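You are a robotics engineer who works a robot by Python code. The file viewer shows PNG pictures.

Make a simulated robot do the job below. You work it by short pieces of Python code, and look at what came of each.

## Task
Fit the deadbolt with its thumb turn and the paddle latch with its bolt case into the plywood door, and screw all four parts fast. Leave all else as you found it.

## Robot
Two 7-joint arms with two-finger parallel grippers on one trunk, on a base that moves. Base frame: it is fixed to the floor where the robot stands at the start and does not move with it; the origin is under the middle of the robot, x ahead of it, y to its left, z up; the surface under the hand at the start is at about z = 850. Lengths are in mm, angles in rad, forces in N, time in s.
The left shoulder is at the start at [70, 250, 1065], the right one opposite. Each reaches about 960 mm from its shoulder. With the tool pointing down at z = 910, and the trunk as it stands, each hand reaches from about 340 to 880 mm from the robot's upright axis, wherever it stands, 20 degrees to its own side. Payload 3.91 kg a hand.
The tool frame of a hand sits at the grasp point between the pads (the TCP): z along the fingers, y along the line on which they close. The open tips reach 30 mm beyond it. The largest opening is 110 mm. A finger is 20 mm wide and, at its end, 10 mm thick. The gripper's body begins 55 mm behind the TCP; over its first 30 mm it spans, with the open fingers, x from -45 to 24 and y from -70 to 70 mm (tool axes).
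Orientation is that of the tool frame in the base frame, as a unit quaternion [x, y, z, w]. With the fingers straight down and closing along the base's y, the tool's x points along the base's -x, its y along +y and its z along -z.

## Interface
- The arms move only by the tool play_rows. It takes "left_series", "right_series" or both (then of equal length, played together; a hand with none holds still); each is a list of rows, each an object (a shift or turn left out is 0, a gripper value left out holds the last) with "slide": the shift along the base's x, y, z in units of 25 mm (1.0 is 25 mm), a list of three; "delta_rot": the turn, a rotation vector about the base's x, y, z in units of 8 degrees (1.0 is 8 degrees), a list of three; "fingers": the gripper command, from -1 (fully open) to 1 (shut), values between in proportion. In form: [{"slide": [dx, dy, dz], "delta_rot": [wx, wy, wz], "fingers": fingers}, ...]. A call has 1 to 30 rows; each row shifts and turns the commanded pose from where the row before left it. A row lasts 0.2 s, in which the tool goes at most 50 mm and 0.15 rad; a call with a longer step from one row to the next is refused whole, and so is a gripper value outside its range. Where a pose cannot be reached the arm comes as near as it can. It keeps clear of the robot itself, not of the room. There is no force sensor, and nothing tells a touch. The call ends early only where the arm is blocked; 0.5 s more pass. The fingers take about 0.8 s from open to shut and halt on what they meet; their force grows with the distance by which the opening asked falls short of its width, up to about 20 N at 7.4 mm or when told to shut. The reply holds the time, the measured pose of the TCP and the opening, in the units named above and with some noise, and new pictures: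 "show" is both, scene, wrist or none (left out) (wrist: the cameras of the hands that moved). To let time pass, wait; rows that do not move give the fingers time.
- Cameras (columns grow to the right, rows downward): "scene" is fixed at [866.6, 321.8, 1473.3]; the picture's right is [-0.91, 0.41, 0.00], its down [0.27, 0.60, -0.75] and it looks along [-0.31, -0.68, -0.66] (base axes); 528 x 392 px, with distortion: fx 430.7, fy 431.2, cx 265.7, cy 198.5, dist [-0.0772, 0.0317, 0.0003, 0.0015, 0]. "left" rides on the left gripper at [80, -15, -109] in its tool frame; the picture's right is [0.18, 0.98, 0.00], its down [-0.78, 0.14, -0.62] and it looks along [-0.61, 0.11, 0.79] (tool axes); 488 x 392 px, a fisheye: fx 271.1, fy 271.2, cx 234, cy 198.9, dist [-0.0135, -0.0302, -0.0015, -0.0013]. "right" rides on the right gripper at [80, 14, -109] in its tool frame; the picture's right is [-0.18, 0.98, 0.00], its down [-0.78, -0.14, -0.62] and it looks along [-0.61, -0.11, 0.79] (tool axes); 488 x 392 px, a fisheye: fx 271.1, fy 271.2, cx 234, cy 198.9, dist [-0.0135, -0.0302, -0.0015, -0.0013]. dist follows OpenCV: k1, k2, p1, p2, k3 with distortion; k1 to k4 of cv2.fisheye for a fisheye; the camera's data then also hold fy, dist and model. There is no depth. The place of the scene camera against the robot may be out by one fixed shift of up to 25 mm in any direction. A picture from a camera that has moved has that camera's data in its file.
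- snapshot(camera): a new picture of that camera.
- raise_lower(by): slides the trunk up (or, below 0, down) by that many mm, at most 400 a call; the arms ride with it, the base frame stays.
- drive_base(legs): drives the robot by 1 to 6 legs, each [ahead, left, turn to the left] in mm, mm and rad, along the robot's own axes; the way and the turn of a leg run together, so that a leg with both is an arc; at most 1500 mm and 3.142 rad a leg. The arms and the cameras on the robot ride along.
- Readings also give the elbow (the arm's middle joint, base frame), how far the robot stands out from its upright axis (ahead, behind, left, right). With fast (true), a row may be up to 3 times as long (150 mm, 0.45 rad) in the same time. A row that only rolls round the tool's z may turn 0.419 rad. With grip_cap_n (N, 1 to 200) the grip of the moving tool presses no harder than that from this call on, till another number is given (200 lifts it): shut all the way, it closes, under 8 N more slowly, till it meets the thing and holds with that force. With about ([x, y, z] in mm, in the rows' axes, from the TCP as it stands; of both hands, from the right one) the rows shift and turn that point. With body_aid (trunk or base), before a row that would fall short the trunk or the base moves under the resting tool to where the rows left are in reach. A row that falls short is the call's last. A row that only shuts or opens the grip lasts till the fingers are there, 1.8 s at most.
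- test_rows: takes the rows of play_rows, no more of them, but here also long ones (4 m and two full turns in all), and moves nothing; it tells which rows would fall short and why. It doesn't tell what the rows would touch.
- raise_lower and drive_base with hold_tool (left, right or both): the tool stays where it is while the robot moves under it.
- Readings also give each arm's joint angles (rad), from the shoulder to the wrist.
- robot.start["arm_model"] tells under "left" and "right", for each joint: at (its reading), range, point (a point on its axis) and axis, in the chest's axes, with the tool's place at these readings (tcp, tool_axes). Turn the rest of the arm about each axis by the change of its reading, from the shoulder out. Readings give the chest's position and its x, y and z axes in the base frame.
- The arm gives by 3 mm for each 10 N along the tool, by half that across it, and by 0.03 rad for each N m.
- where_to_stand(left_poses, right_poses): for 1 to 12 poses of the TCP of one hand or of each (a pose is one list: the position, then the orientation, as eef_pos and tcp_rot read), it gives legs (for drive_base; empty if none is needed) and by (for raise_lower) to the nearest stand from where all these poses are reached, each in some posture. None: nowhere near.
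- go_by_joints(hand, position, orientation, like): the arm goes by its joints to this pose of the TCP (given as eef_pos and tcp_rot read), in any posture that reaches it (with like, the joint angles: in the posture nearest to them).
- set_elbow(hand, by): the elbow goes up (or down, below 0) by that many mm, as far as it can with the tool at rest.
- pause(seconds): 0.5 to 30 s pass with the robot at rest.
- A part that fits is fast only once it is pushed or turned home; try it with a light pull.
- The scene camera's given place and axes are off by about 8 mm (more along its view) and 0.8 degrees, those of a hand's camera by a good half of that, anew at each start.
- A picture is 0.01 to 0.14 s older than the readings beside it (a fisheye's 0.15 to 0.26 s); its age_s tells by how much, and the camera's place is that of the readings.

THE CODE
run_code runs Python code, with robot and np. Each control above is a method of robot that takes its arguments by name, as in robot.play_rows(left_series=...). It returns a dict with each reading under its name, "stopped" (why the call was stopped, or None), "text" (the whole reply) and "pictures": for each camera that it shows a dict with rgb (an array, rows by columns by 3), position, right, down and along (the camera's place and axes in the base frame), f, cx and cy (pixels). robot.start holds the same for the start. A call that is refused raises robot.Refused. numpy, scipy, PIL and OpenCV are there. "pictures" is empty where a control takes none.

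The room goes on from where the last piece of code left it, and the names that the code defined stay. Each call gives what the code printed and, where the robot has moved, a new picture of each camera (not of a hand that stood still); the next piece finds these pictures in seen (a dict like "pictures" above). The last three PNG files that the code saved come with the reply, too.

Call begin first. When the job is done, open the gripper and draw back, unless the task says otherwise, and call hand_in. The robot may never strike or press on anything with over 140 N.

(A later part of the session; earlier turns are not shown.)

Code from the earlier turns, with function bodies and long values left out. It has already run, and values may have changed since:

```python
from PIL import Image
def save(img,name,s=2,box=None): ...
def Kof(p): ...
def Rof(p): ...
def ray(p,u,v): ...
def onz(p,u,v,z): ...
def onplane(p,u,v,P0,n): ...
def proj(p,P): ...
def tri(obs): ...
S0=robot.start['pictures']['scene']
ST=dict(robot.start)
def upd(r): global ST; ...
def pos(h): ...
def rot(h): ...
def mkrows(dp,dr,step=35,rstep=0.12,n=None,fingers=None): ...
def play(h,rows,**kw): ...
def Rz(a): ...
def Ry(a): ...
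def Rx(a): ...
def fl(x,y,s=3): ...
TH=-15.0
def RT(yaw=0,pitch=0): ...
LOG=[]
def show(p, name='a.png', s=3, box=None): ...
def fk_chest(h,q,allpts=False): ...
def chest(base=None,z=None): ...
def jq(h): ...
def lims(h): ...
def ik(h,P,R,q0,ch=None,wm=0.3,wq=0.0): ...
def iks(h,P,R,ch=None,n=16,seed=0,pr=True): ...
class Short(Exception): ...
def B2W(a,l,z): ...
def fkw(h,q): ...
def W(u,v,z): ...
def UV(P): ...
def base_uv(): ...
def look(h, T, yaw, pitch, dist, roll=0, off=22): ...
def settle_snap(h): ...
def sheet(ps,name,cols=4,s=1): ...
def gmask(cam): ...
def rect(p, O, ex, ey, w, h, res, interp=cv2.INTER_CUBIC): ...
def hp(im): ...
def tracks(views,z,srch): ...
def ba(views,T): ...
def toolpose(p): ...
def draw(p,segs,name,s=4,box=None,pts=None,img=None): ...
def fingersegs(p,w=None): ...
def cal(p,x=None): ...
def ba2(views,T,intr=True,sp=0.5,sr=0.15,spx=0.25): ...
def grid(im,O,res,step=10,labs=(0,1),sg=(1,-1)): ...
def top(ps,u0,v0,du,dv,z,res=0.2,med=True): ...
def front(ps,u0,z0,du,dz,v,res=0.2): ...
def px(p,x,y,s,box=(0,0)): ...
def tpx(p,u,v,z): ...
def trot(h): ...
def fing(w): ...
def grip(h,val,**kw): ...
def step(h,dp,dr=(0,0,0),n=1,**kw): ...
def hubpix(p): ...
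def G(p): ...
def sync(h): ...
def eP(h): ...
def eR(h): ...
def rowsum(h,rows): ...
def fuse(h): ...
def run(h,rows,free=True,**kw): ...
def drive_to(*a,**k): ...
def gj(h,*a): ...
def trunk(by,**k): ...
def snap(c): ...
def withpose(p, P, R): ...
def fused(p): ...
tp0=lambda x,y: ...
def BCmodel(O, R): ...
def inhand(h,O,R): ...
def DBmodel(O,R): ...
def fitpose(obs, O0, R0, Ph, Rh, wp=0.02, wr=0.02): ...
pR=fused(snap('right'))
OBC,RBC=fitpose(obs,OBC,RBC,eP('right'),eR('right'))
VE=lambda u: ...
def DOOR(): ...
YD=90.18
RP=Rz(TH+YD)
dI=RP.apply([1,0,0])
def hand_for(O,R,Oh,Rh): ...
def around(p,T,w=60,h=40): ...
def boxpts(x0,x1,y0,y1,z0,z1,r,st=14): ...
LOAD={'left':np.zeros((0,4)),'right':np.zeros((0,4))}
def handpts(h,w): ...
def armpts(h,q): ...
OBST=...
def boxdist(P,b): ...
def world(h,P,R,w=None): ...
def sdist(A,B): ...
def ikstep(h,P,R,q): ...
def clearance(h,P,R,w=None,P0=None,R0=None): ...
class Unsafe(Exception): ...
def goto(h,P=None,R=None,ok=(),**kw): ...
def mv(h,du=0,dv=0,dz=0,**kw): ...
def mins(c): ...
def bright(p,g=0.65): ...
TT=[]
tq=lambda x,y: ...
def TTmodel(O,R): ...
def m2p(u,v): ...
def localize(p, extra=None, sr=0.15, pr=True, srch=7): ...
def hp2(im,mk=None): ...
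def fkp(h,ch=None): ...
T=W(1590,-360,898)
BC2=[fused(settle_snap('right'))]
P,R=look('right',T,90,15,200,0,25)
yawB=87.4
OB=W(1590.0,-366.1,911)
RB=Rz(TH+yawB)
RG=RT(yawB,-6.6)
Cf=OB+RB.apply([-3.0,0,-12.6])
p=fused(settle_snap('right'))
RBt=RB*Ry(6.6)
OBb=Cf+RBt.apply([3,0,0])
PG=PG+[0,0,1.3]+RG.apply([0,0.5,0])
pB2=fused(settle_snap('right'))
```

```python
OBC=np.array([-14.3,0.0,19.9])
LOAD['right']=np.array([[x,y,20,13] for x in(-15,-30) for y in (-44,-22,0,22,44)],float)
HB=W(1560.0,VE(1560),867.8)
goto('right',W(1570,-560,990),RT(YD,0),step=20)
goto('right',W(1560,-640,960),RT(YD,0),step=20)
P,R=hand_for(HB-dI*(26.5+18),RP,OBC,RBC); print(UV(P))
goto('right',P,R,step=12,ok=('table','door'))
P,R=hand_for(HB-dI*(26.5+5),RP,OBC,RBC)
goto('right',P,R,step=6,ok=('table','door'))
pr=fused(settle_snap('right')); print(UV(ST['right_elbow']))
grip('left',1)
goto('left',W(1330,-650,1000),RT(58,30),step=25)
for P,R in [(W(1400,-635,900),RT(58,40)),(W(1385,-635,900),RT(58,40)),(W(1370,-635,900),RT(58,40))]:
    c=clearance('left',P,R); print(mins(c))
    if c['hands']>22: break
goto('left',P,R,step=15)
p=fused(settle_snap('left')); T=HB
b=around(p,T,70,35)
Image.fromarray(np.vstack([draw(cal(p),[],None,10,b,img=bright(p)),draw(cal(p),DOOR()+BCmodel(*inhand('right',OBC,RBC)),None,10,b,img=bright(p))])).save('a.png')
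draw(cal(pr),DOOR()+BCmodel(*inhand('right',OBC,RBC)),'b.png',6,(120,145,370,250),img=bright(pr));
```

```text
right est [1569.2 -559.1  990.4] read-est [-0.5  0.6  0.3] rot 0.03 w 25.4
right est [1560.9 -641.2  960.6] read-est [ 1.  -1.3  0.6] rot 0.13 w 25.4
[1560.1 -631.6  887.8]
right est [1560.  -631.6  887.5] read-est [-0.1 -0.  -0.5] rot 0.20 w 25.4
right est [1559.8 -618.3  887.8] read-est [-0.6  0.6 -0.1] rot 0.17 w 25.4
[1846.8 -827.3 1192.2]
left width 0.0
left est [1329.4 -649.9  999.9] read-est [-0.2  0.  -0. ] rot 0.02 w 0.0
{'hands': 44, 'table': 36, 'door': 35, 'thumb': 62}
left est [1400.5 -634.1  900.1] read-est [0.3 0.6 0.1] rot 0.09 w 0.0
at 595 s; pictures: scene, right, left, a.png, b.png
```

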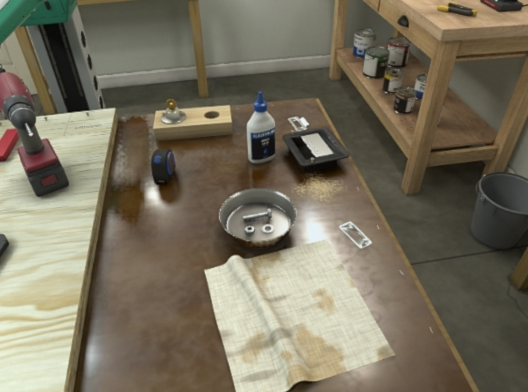

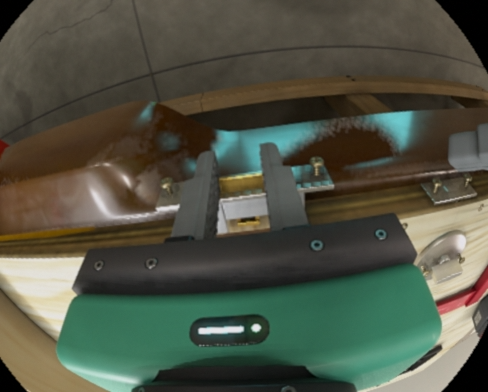

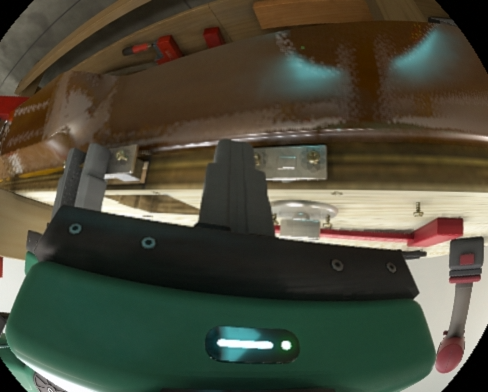

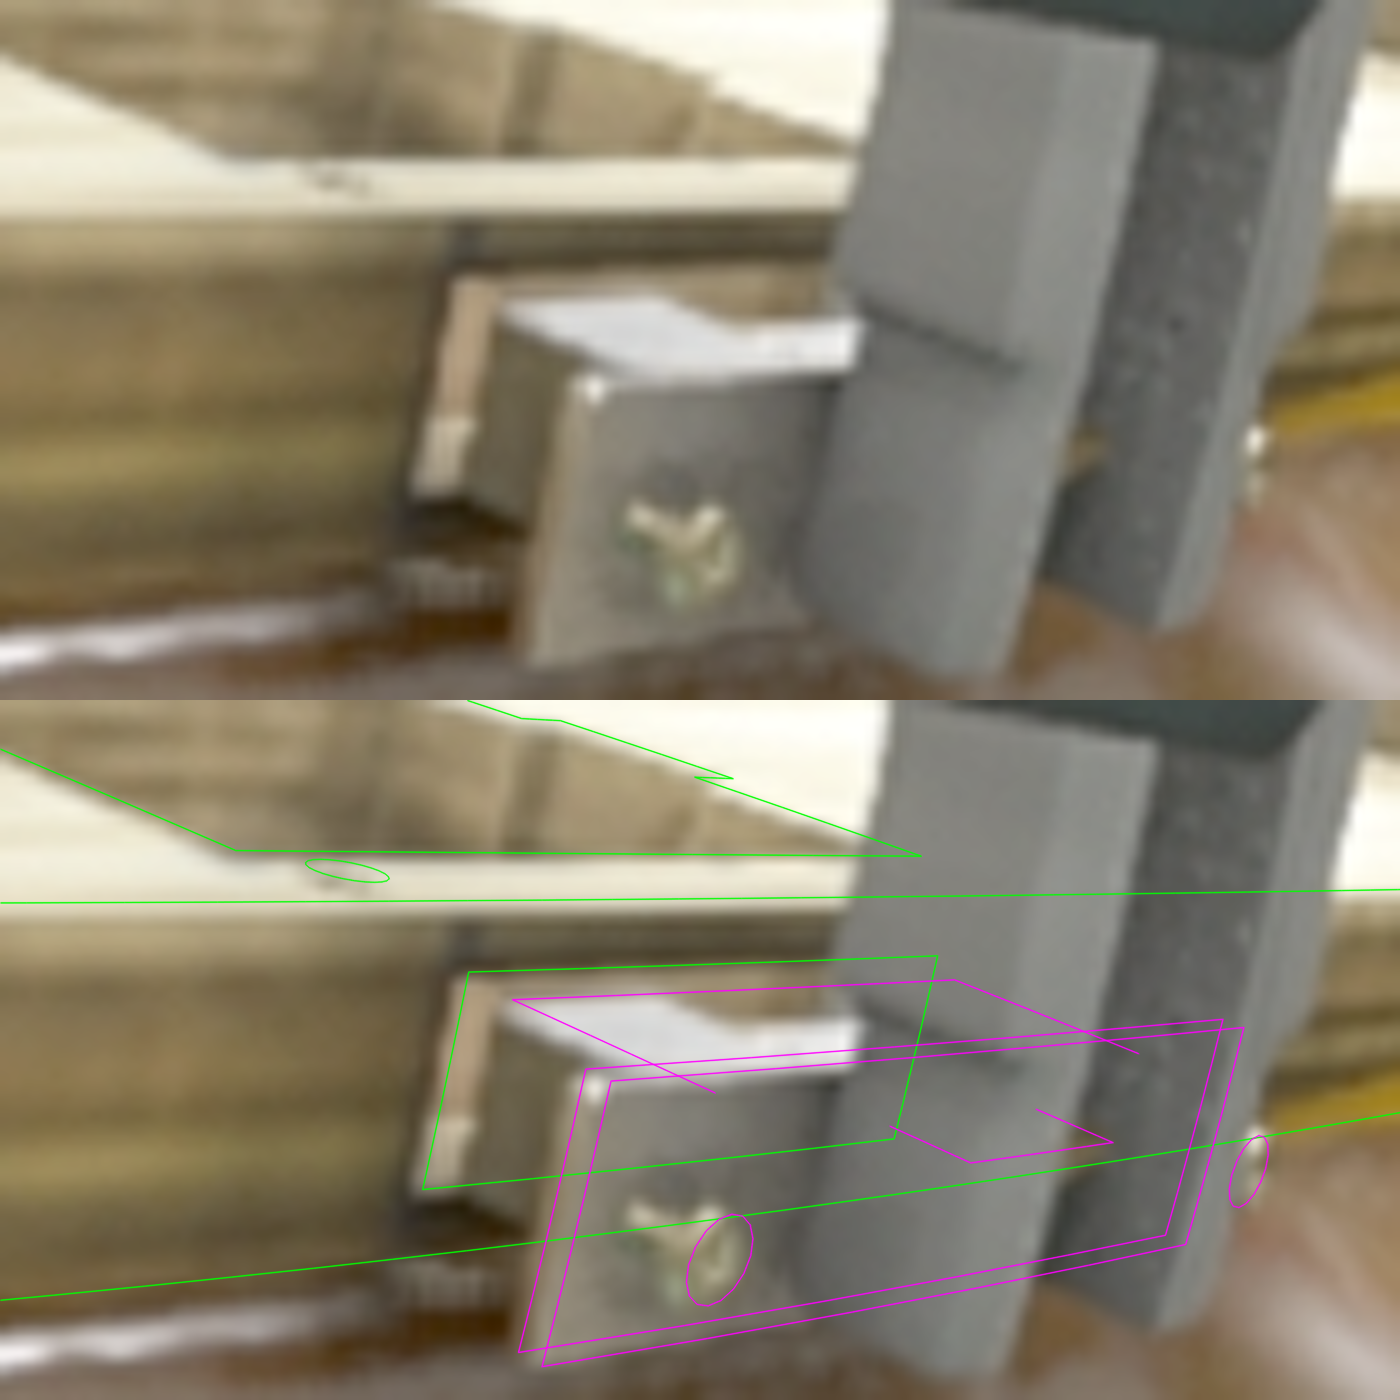

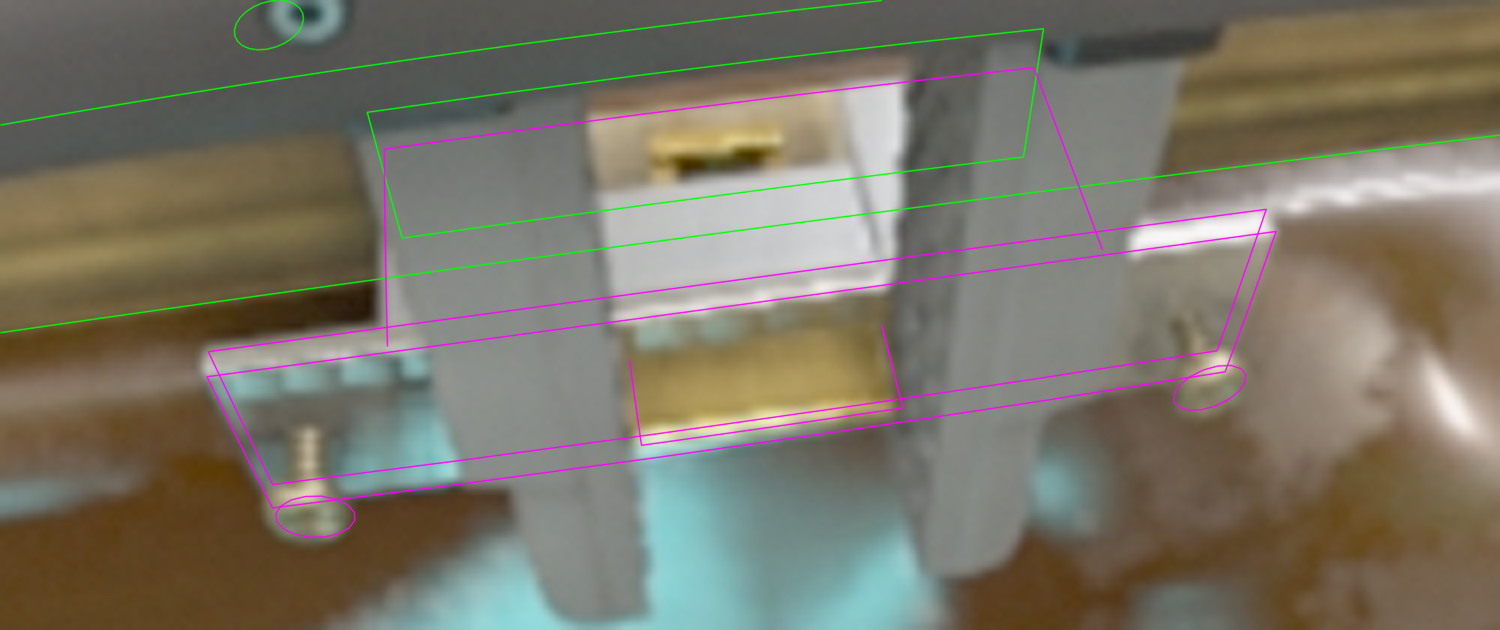

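```python
HB2=HB+W(0,0,-0.7); ims=[]
for gap in (28,24,18,8,2,0):
    P,R=hand_for(HB2-dI*gap,RP,OBC,RBC)
    goto('right',P,R,step=2.5,free=False,ok=('table','door'))
    p=fused(settle_snap('left')); ims.append(draw(cal(p),[],None,5,b,img=bright(p)))
    if abs((pos('right')-eP('right'))@dI)>2.2 or abs(ST['right_width']-25.4)>0.4: print('push back'); break
sheet(ims,'a.png',2,1)
```

```text
right est [1560.  -615.1  887.1] read-est [-0.1  0.6 -0.8] rot 0.54 w 25.4
right est [1560.  -611.1  887.1] read-est [ 0.1 -2.1 -0.4] rot 0.71 w 25.4
right est [1560.  -605.1  887.1] read-est [ 0.1 -7.6  0.1] rot 1.21 w 25.3
push back
at 599 s; pictures: scene, right, a.png
```

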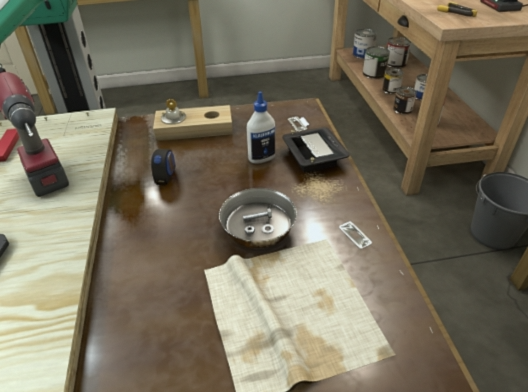

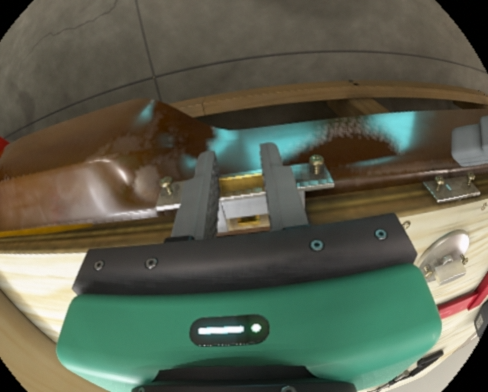

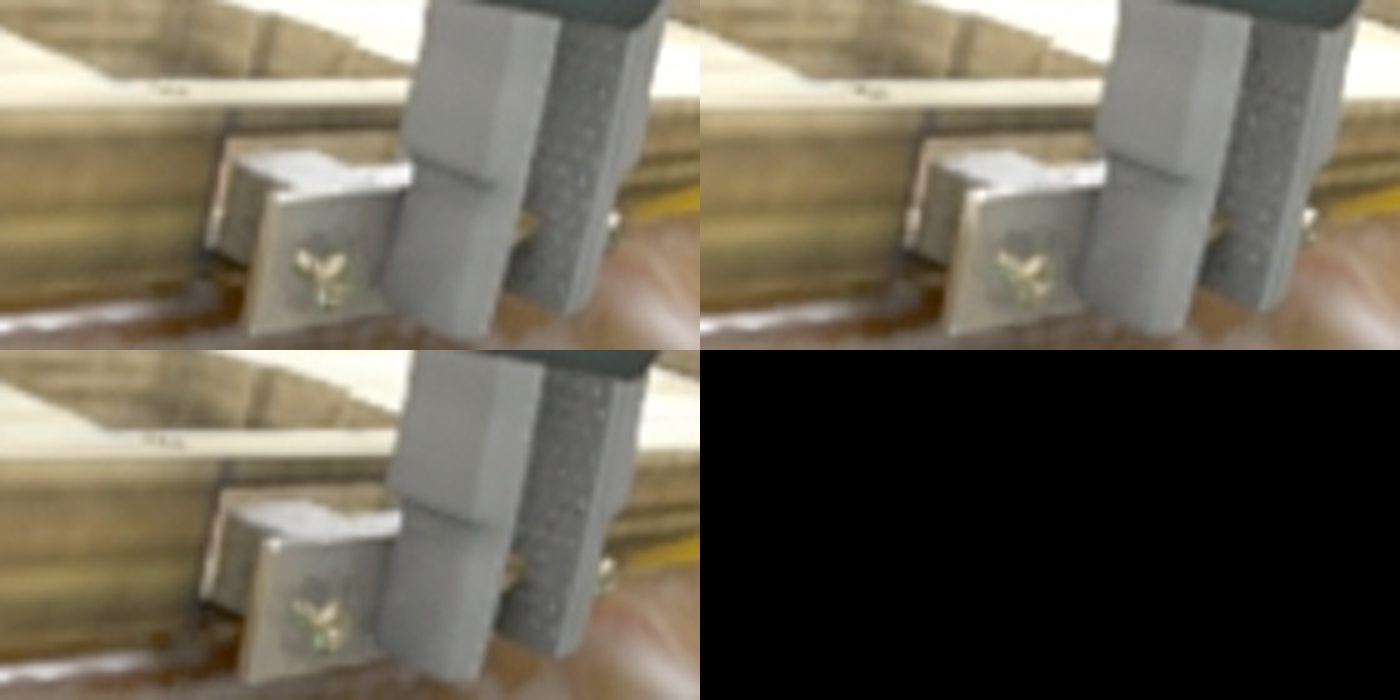

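```python
P,R=hand_for(HB2-dI*28.5,RP,OBC,RBC)
goto('right',P,R,step=5,free=False,ok=('table','door'))
p=fused(settle_snap('left')); pr=fused(snap('right'))
b=around(p,W(1535,-578,868),32,22)
Image.fromarray(draw(cal(p),[],None,18,b,img=bright(p))).save('a.png')
draw(cal(pr),DOOR()+BCmodel(*inhand('right',OBC,RBC)),'b.png',6,(120,145,370,250),img=bright(pr));
print(UV(np.degrees((rot('right')*eR('right').inv()).as_rotvec())))
```

```text
right est [1560.  -615.6  887.1] read-est [-0.2 -1.2 -0.2] rot 0.25 w 25.3
[-0.1  0.1 -0.2]
at 600 s; pictures: scene, right, a.png, b.png
```

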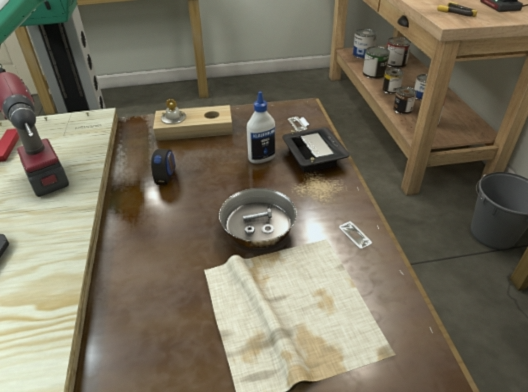

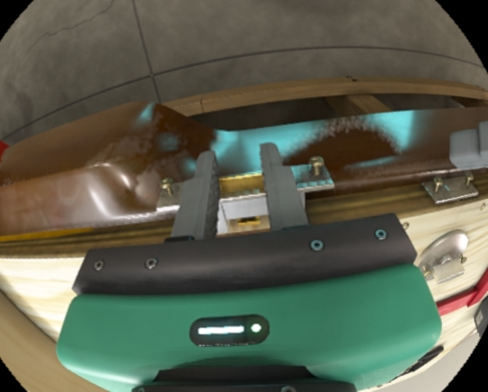

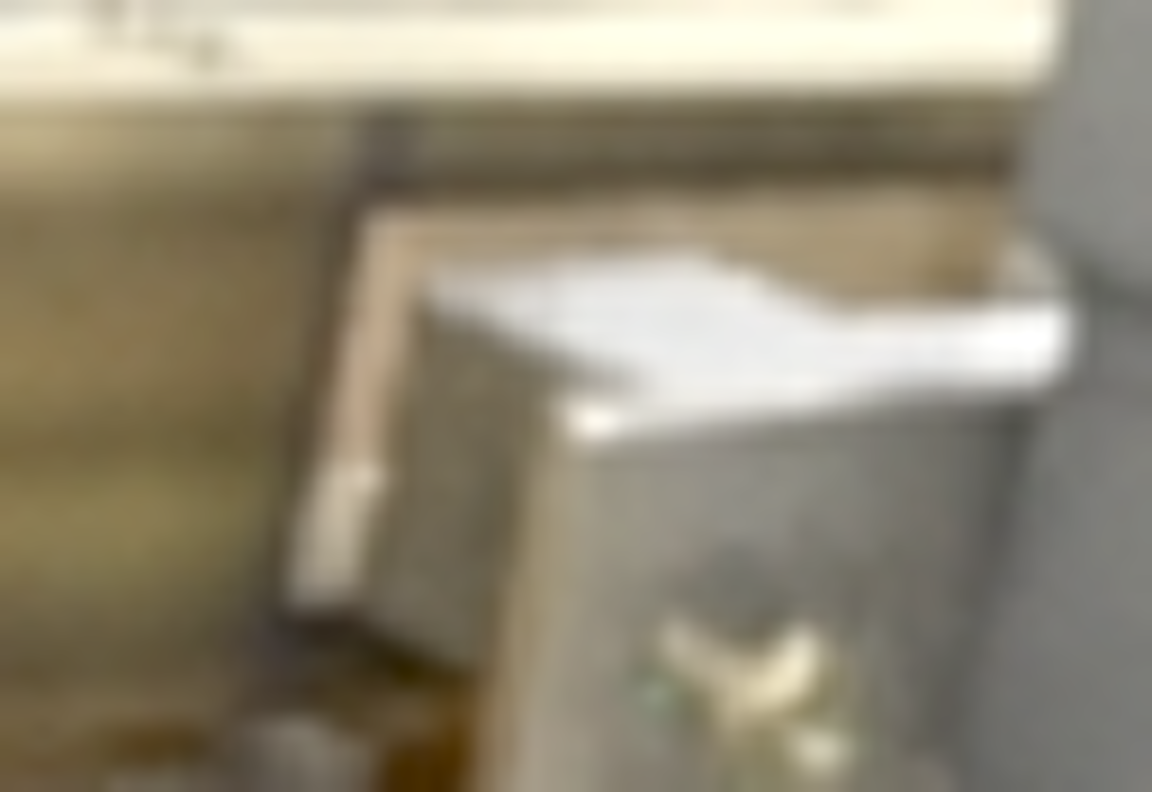

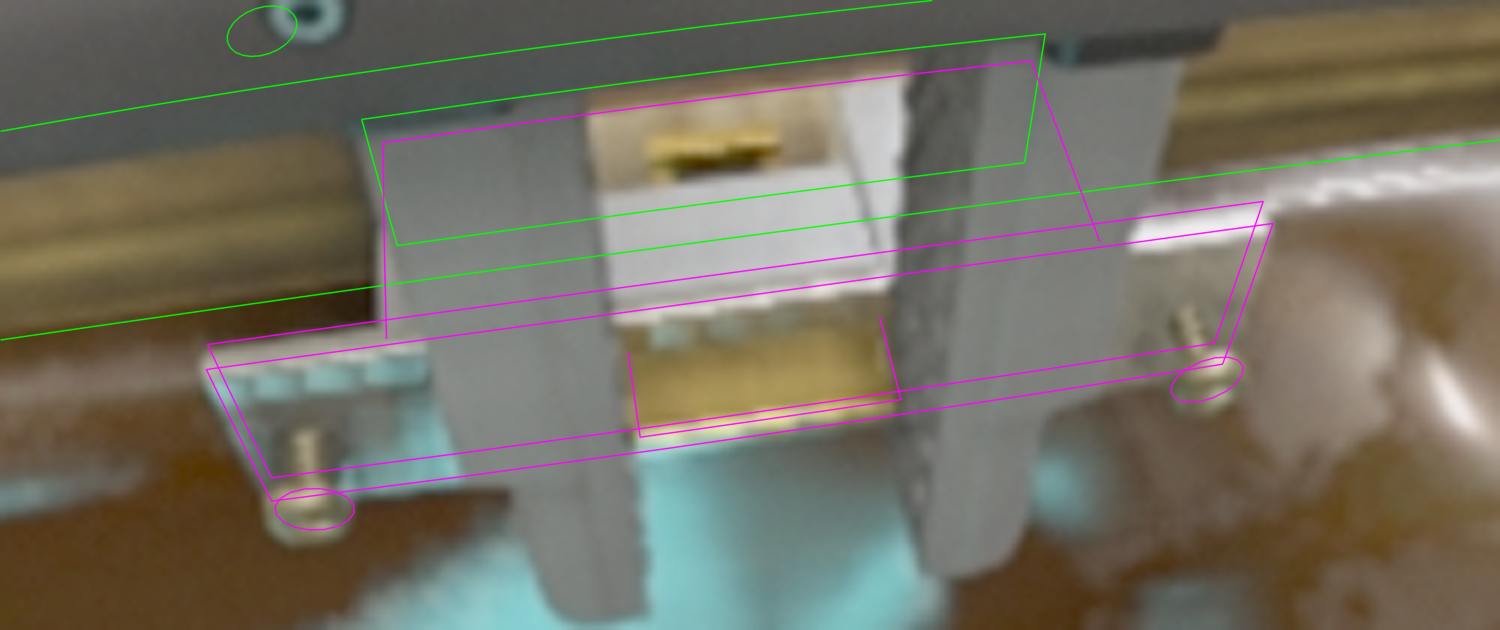

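```python
HB2=HB+W(0.3,0,0.95); ims=[]; b=around(p,W(1545,-578,868),45,25)
for gap in (28.5,25,22,17,10,4,1.5,-0.5):
    P,R=hand_for(HB2-dI*gap,RP,OBC,RBC)
    goto('right',P,R,step=2.5,free=False,ok=('table','door'))
    p=fused(settle_snap('left')); ims.append(draw(cal(p),[],None,6,b,img=bright(p)))
    if (pos('right')-eP('right'))@dI<-2.0 or abs(ST['right_width']-25.4)>0.4: print('push back'); break
sheet(ims,'a.png',3,1)
```

```text
right est [1560.3 -615.6  888.8] read-est [-0.4 -0.5  0.1] rot 0.25 w 25.3
right est [1560.3 -612.1  888.8] read-est [-1.  -0.4  0.1] rot 0.25 w 25.3
right est [1560.3 -609.1  888.8] read-est [0.1 0.1 0.7] rot 0.25 w 25.3
right est [1560.3 -604.1  888.8] read-est [-0.9  0.8 -0.1] rot 0.33 w 25.3
right est [1560.3 -597.1  888.8] read-est [ 0.6  0.4 -0.5] rot 0.25 w 25.3
right est [1560.3 -591.1  888.8] read-est [-0.1  0.3  0. ] rot 0.25 w 25.3
right est [1560.3 -588.6  888.8] read-est [-0.3 -0.6 -0.7] rot 0.25 w 25.3
right est [1560.3 -586.6  888.8] read-est [-0.6  0.3 -0.7] rot 0.37 w 25.3
at 610 s; pictures: scene, right, a.png
```

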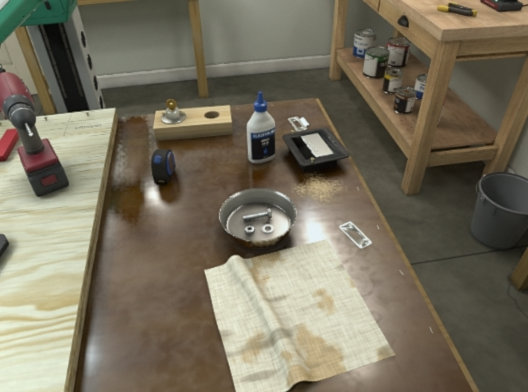

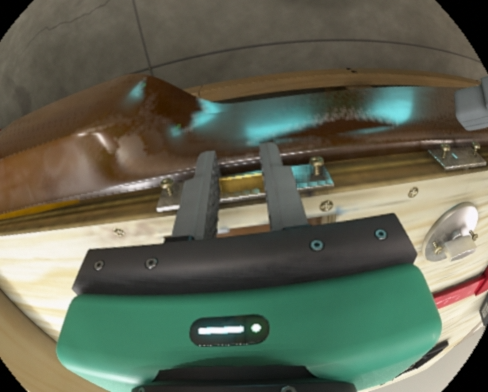

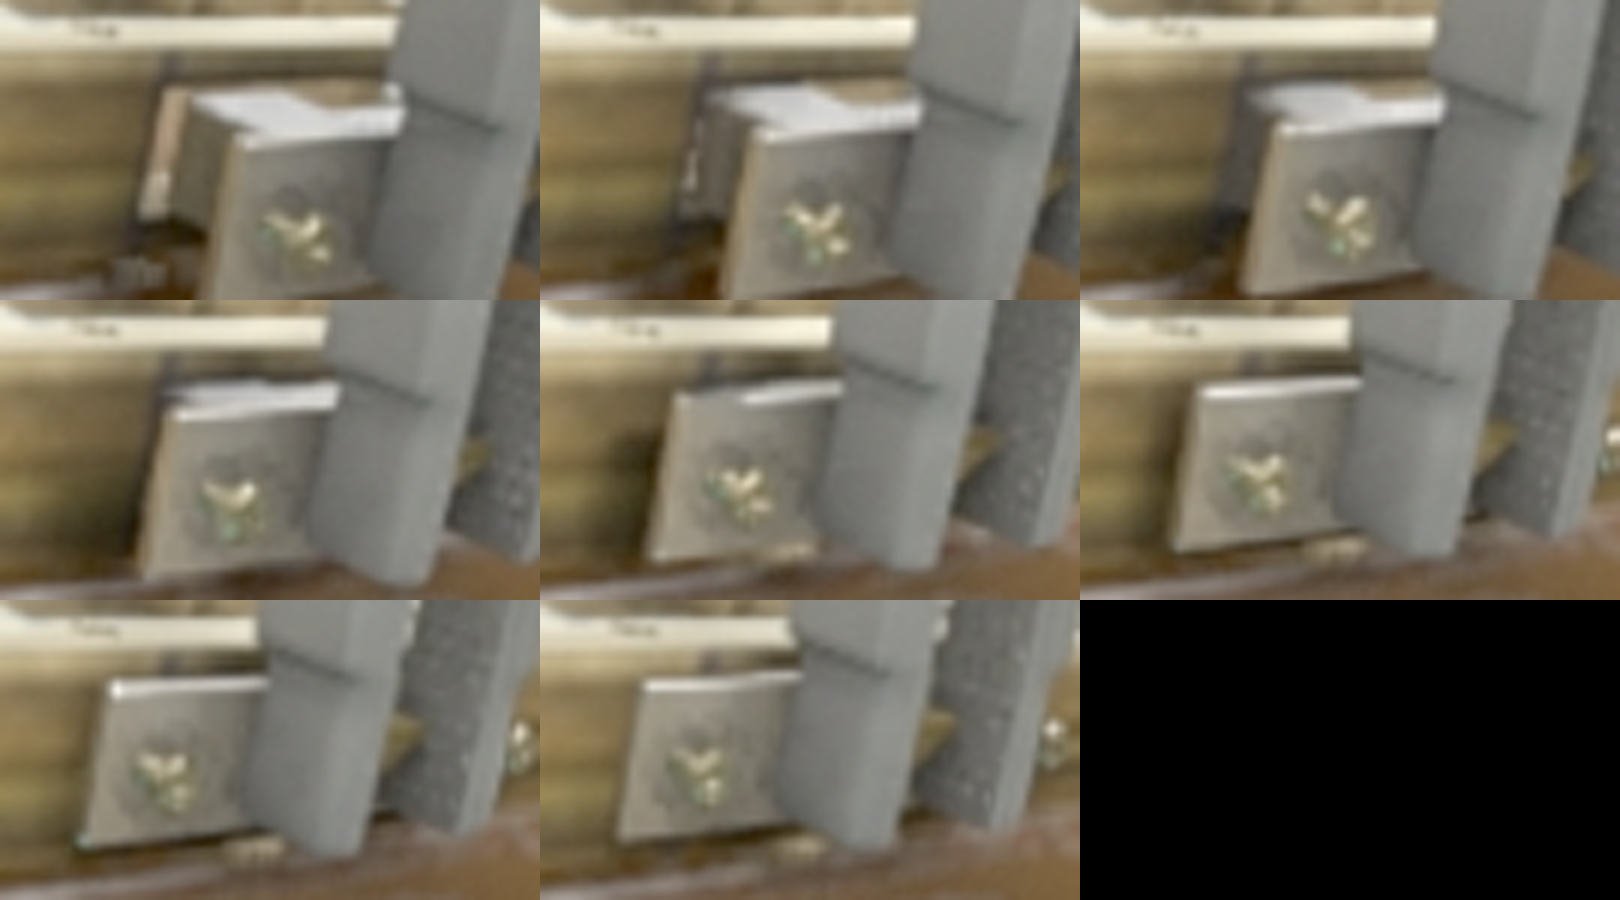

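```python
for gap,dz in ((-1.8,-0.6),):
    P,R=hand_for(HB2-dI*gap+[0,0,dz],RP,OBC,RBC); goto('right',P,R,step=1.5,free=False,ok=('table','door'))
P,R=hand_for(HB2-dI*(-0.3)+[0,0,-0.8],RP,OBC,RBC); goto('right',P,R,step=1.5,free=False,ok=('table','door'))
grip('right',fing(38)); LOAD['right']=np.zeros((0,4))
P,R=hand_for(HB2-dI*(-2.5)+[0,0,-0.8],RP,OBC,RBC); goto('right',P,R,step=1.5,free=False,ok=('table','door'))
mv('right',dv=-25,step=6,ok=('table','door'))
mv('right',dz=90,step=25,ok=('table','door'))
goto('left',W(1330,-650,1000),RT(58,30),step=25)
goto('left',W(1150,-620,1100),RT(90,0))
grip('right',-1)
P,R=look('right',W(1560,-545,885),90,-27,195,0,27); goto('right',P,R,step=20); pt=fused(settle_snap('right')); q_,sh=localize(pt); print(UV(q_['position']))
Image.fromarray(top([q_],1490,-445,150,150,877,0.14)).save('a.png')
```

```text
right est [1560.2 -585.3  888.2] read-est [-0.5 -0.8 -0.5] rot 0.25 w 25.3
right est [1560.3 -586.8  888. ] read-est [-0.5  0.7 -0.3] rot 0.25 w 25.3
right width 38.4
right est [1560.2 -584.6  888. ] read-est [ 0.3  0.1 -0.1] rot 0.52 w 38.3
right est [1560.3 -609.3  888.2] read-est [0.1 0.3 0.2] rot 0.19 w 38.4
right est [1560.5 -609.4  978.2] read-est [ 0.1 -0.1  0. ] rot 0.08 w 38.4
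left est [1331.3 -649.8  999.8] read-est [ 1.   0.1 -0.1] rot 0.10 w 0.0
left est [1148.7 -621.3 1099. ] read-est [-0.4 -0.4 -0.3] rot 0.04 w 0.0
right width 110.1
right est [1573.4 -523.8  946.7] read-est [-0.5 -0.5  0.2] rot 0.08 w 110.1
loc right n 50 shift [-0.96, 0.3, 0.21] rot [0.08, 0.05, -0.02] sd [0.43, 0.26, 0.55] rms 0.51
[1560.8 -545.4 1087.5]
at 622 s; pictures: scene, right, left, a.png
```

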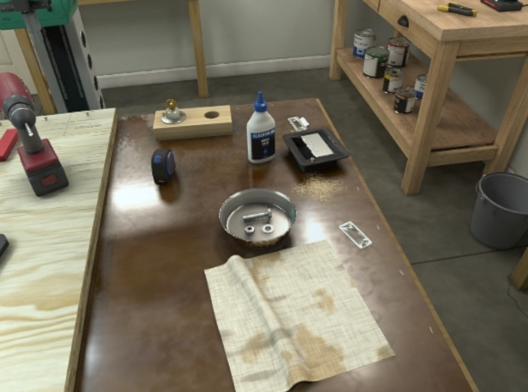

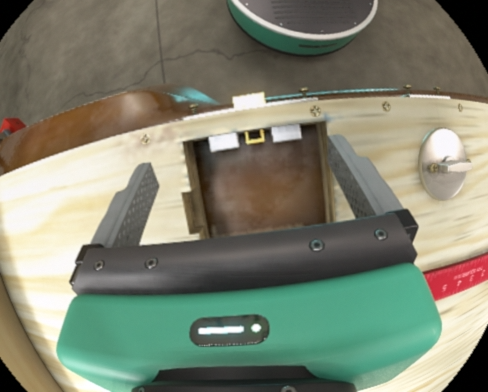

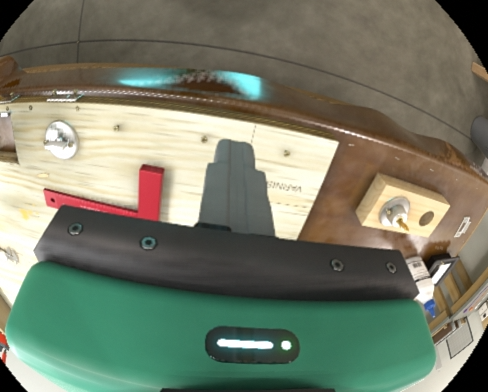

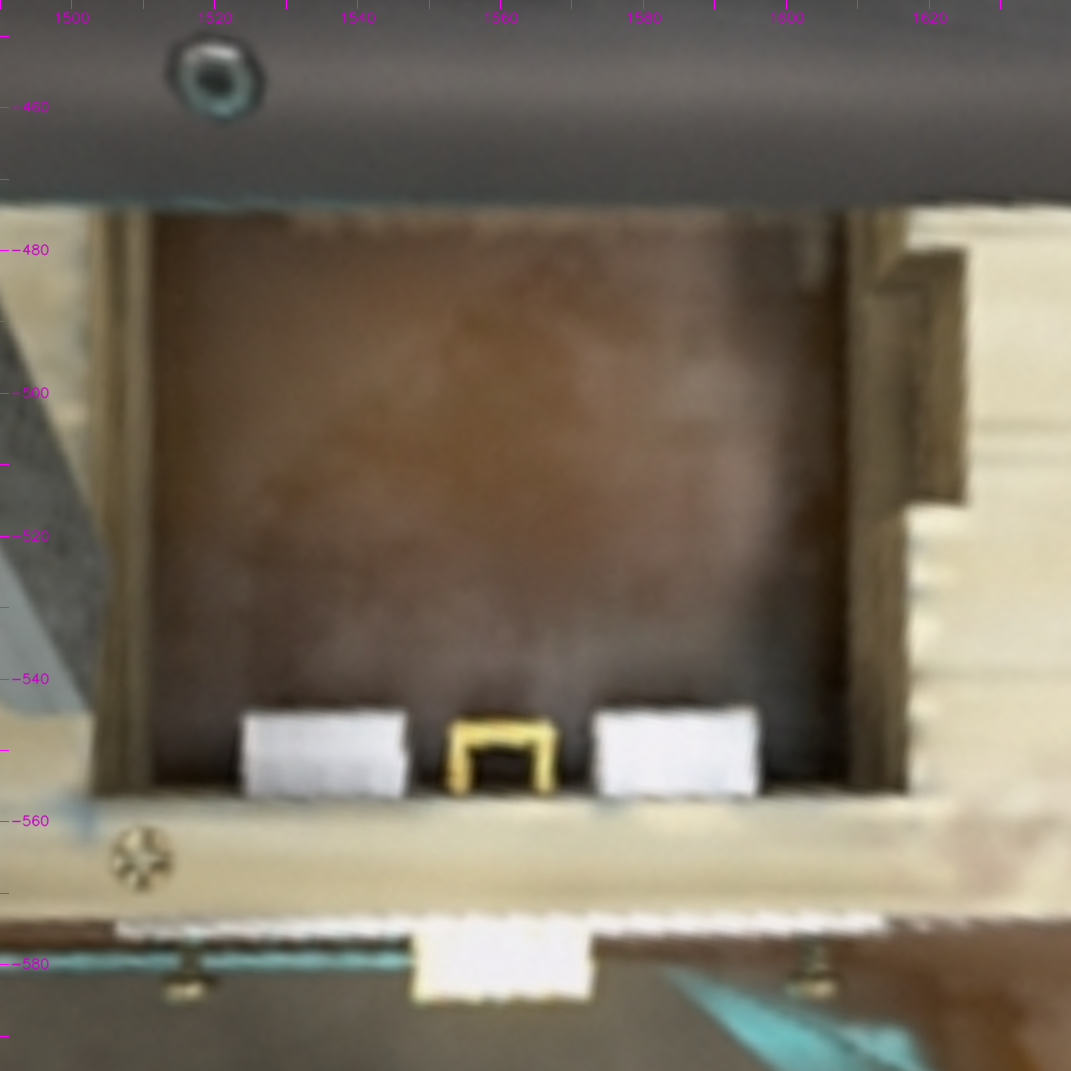

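```python
goto('right',W(1560,-600,1180),RT(90,5))
goto('left',W(1080,-620,1180),RT(90,0))
drive_to(760,-1020,90)
print(UV(pos('left')),UV(pos('right')))
grip('left',-1)
goto('left',W(470,-400,1150),RT(90,0))
T=W(488,-310,880); PD=[fused(settle_snap('left'))]
for yaw,pitch,dist,off in [(90,-22,300,25),(90,35,260,22)]:
    P,R=look('left',T,yaw,pitch,dist,0,off); print(UV(P),mins(clearance('left',P,R)))
    goto('left',P,R)
    PD.append(fused(settle_snap('left')))
Image.fromarray(top([PD[1]],400,-220,220,180,882,0.2)).save('a.png')
bP=around(PD[2],T,100,70); print(bP)
draw(cal(PD[2]),[],'b.png',6,bP,img=bright(PD[2],.6));
```

```text
right est [1560.  -600.3 1179.8] read-est [ 0.  -0.1 -0. ] rot 0.04 w 110.1
left est [1079.6 -619.9 1180.4] read-est [-0.3  0.   0.4] rot 0.14 w 0.0
base [  773.3 -1018.2    89.9] stopped None []
[ 567.9 -491.4 1181.6] [1050.3 -473.6 1179.6]
left width 109.5
left est [ 471.5 -400.3 1151.9] read-est [ 0.7 -0.2  1. ] rot 0.05 w 109.5
[ 473.  -292.4 1048.6] {'bottle': -3}
UNSAFE left {'bottle': np.float64(-3.4)}
Traceback (most recent call last):
  File "code96", line 10, in <module>
    goto('left',P,R)
    ~~~~^^^^^^^^^^^^
  File "code62", line 46, in goto
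    if bad: print('UNSAFE',h,bad); raise Unsafe()
                                   ^^^^^^^^^^^^^^
Unsafe
at 633 s; pictures: scene, right, left
```

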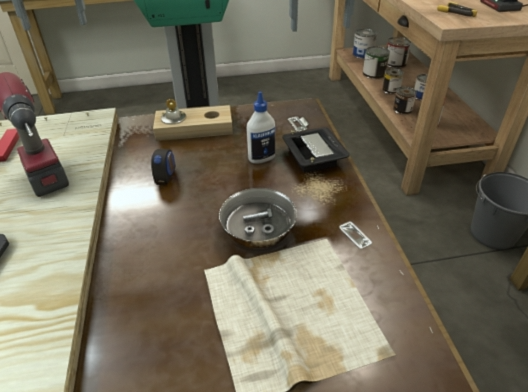

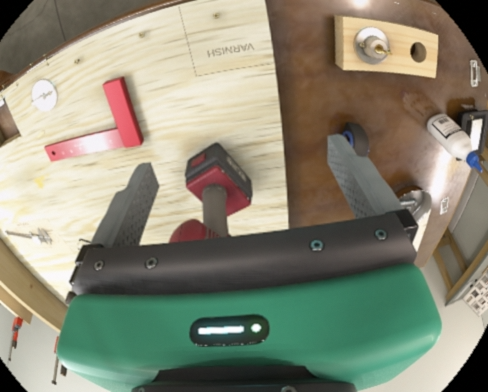

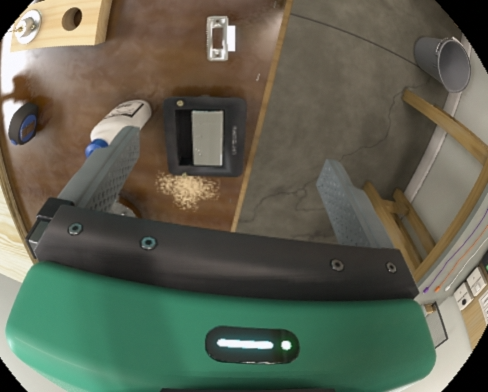

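```python
pb=[p for p in LOG if p['cam']=='right' and abs(p['tp'][0]-611.4)<1][0]
S0['cam']='scene'
X,e=tri([(S0,260.5,92),px(pb,1032,1012,3)]); print(UV(X),e)
X2,e=tri([(S0,260.5,92),(cal(TT[2]),462,267)]); print(UV(X2),e)
```

```text
[ 623.7 -305.5 1031.1] [[1.0, 0.1], [0.0, 2.2]]
[ 623.6 -317.1 1025.4] [[0.3, 0.0], [-0.7, 0.4]]
at 633 s; pictures: none, as the robot has not moved
```

```python
OBST['bottle']=(586,662,-352,-272,850,985); OBST['bottletip']=(606,642,-332,-292,985,1035)
for yaw,pitch,dist,off in [(90,-22,270,25),(90,40,260,22)]:
    P,R=look('left',T,yaw,pitch,dist,0,off); print(UV(P),mins(clearance('left',P,R)))
    goto('left',P,R)
    PD.append(fused(settle_snap('left')))
Image.fromarray(top([PD[1]],400,-220,220,180,882,0.2)).save('a.png')
bP=around(PD[2],T,100,70); print(bP)
draw(cal(PD[2]),[],'b.png',6,bP,img=bright(PD[2],.6));
```

```text
[ 473.  -290.8 1018.6] {'bottle': 48, 'bottletip': 59}
left est [ 472.7 -291.1 1017.3] read-est [-0.1 -0.1 -0.6] rot 0.02 w 109.5
[ 473.  -408.2  970. ] {'bottle': 40, 'bottletip': 60}
left est [ 472.1 -406.9  968.8] read-est [-0.3  0.4 -0.4] rot 0.03 w 109.5
(174, 203, 374, 343)
at 638 s; pictures: scene, left, a.png, b.png
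```

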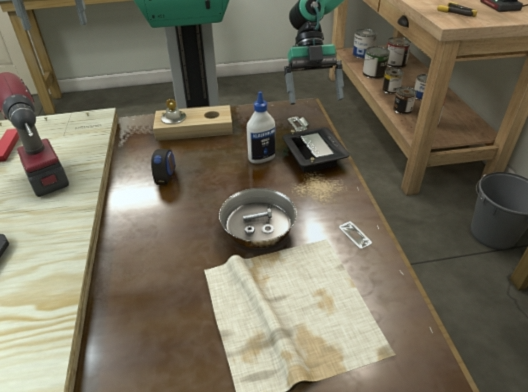

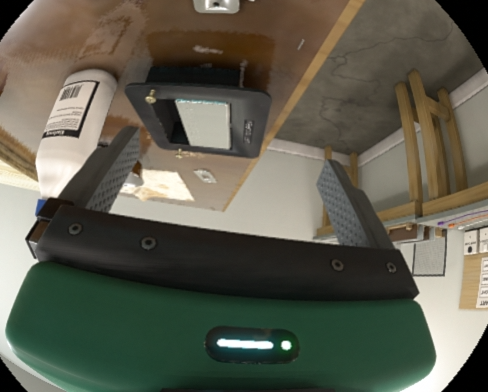

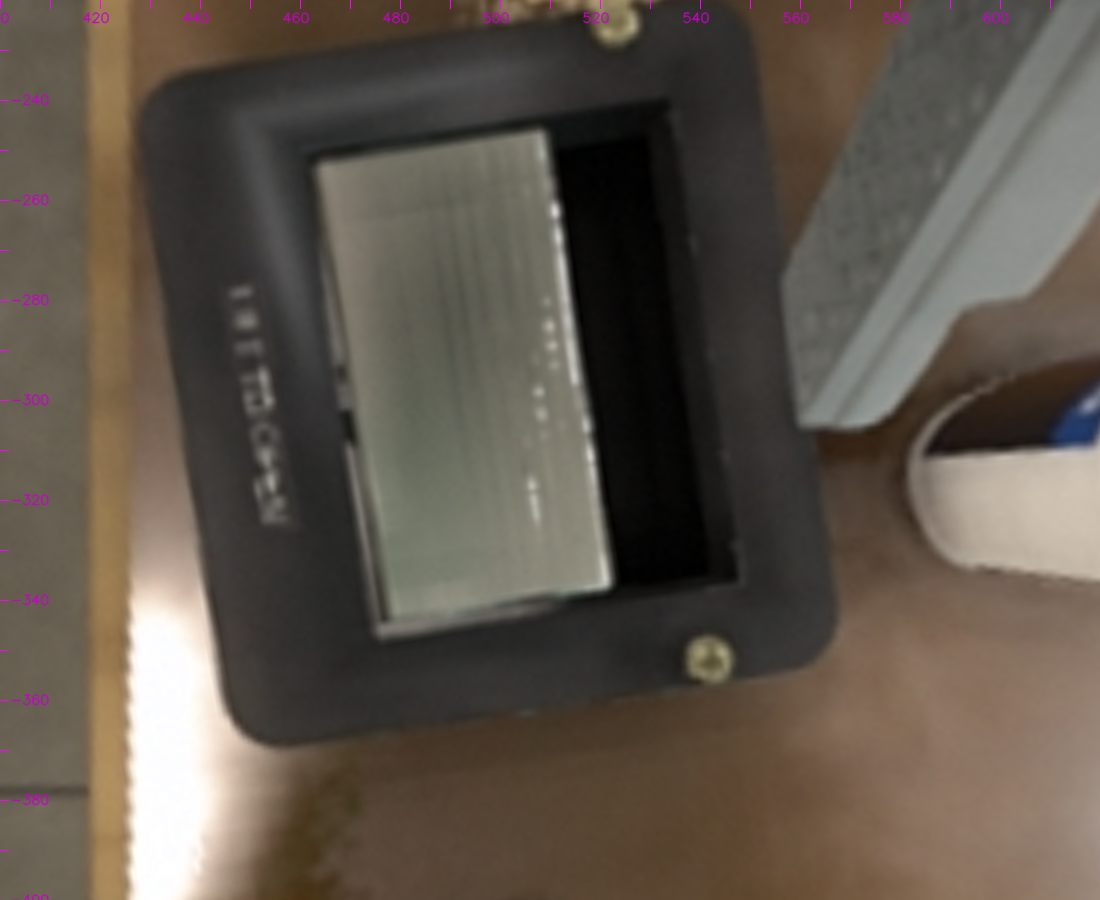

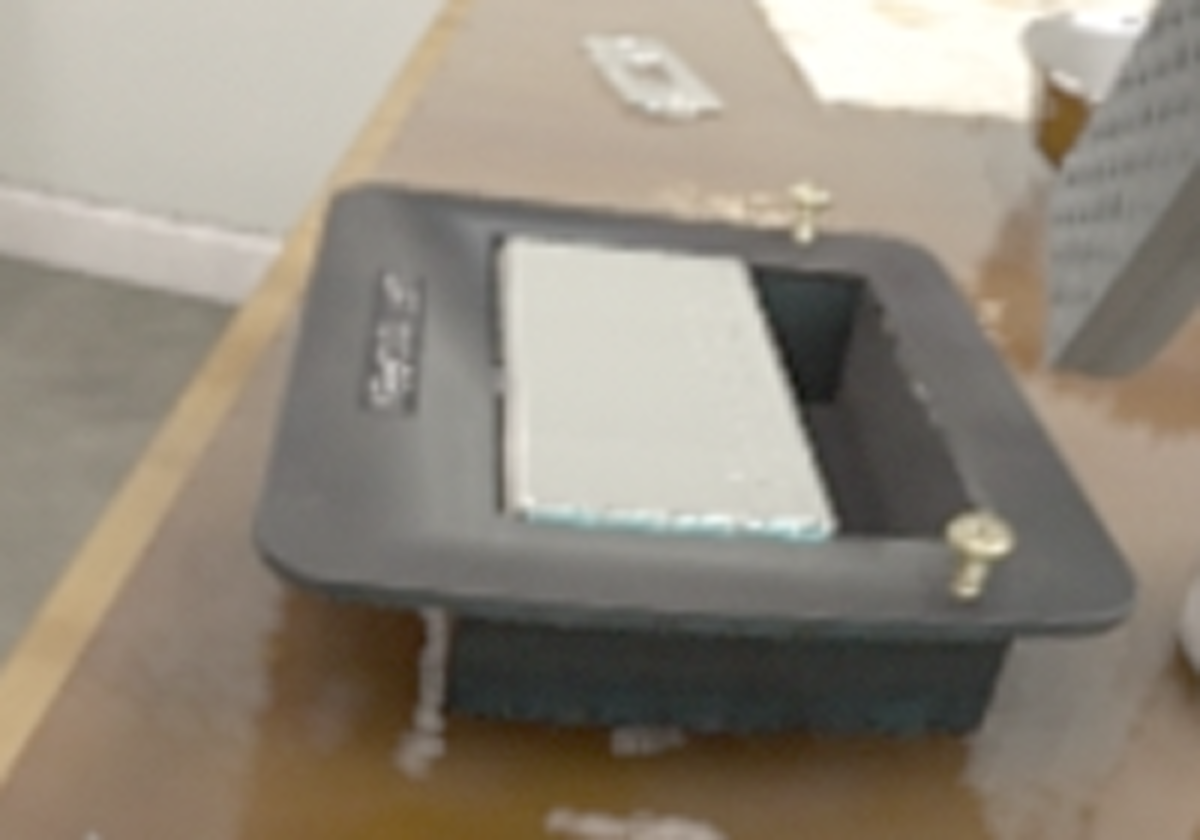

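```python
T=W(480,-300,868)
goto('left',W(400,-400,1030),RT(50,30))
for yaw,pitch,dist,off in [(8,52,230,22),(8,0,250,22),(60,55,240,22)]:
    P,R=look('left',T,yaw,pitch,dist,0,off); print(UV(P),mins(clearance('left',P,R)))
    goto('left',P,R)
    PD.append(fused(settle_snap('left')))
bPs=[around(p,T,110,55) for p in PD[3:]]; print(bPs)
Image.fromarray(np.vstack([draw(cal(p),[],None,6,b_,img=bright(p,.6)) for p,b_ in zip(PD[3:],bPs)])).save('a.png')
```

```text
left est [ 399.6 -400.2 1030.8] read-est [-0.2 -0.1  0.4] rot 0.08 w 109.5
[ 392.8 -297.1  927.3] {'table': 52}
left est [ 392.3 -297.7  927. ] read-est [-0.2 -0.2 -0.1] rot 0.05 w 109.5
[ 464.4 -287.   990.8] {'table': 58}
left est [ 466.  -286.9  990.7] read-est [ 0.7  0.1 -0.1] rot 0.05 w 109.5
[ 417.7 -378.   925. ] {'table': 51}
left est [ 418.6 -378.6  925.2] read-est [ 0.2 -0.2  0. ] rot 0.02 w 109.5
[(164, 218, 384, 328), (164, 220, 384, 330), (161, 219, 381, 329)]
at 649 s; pictures: scene, left, a.png
```

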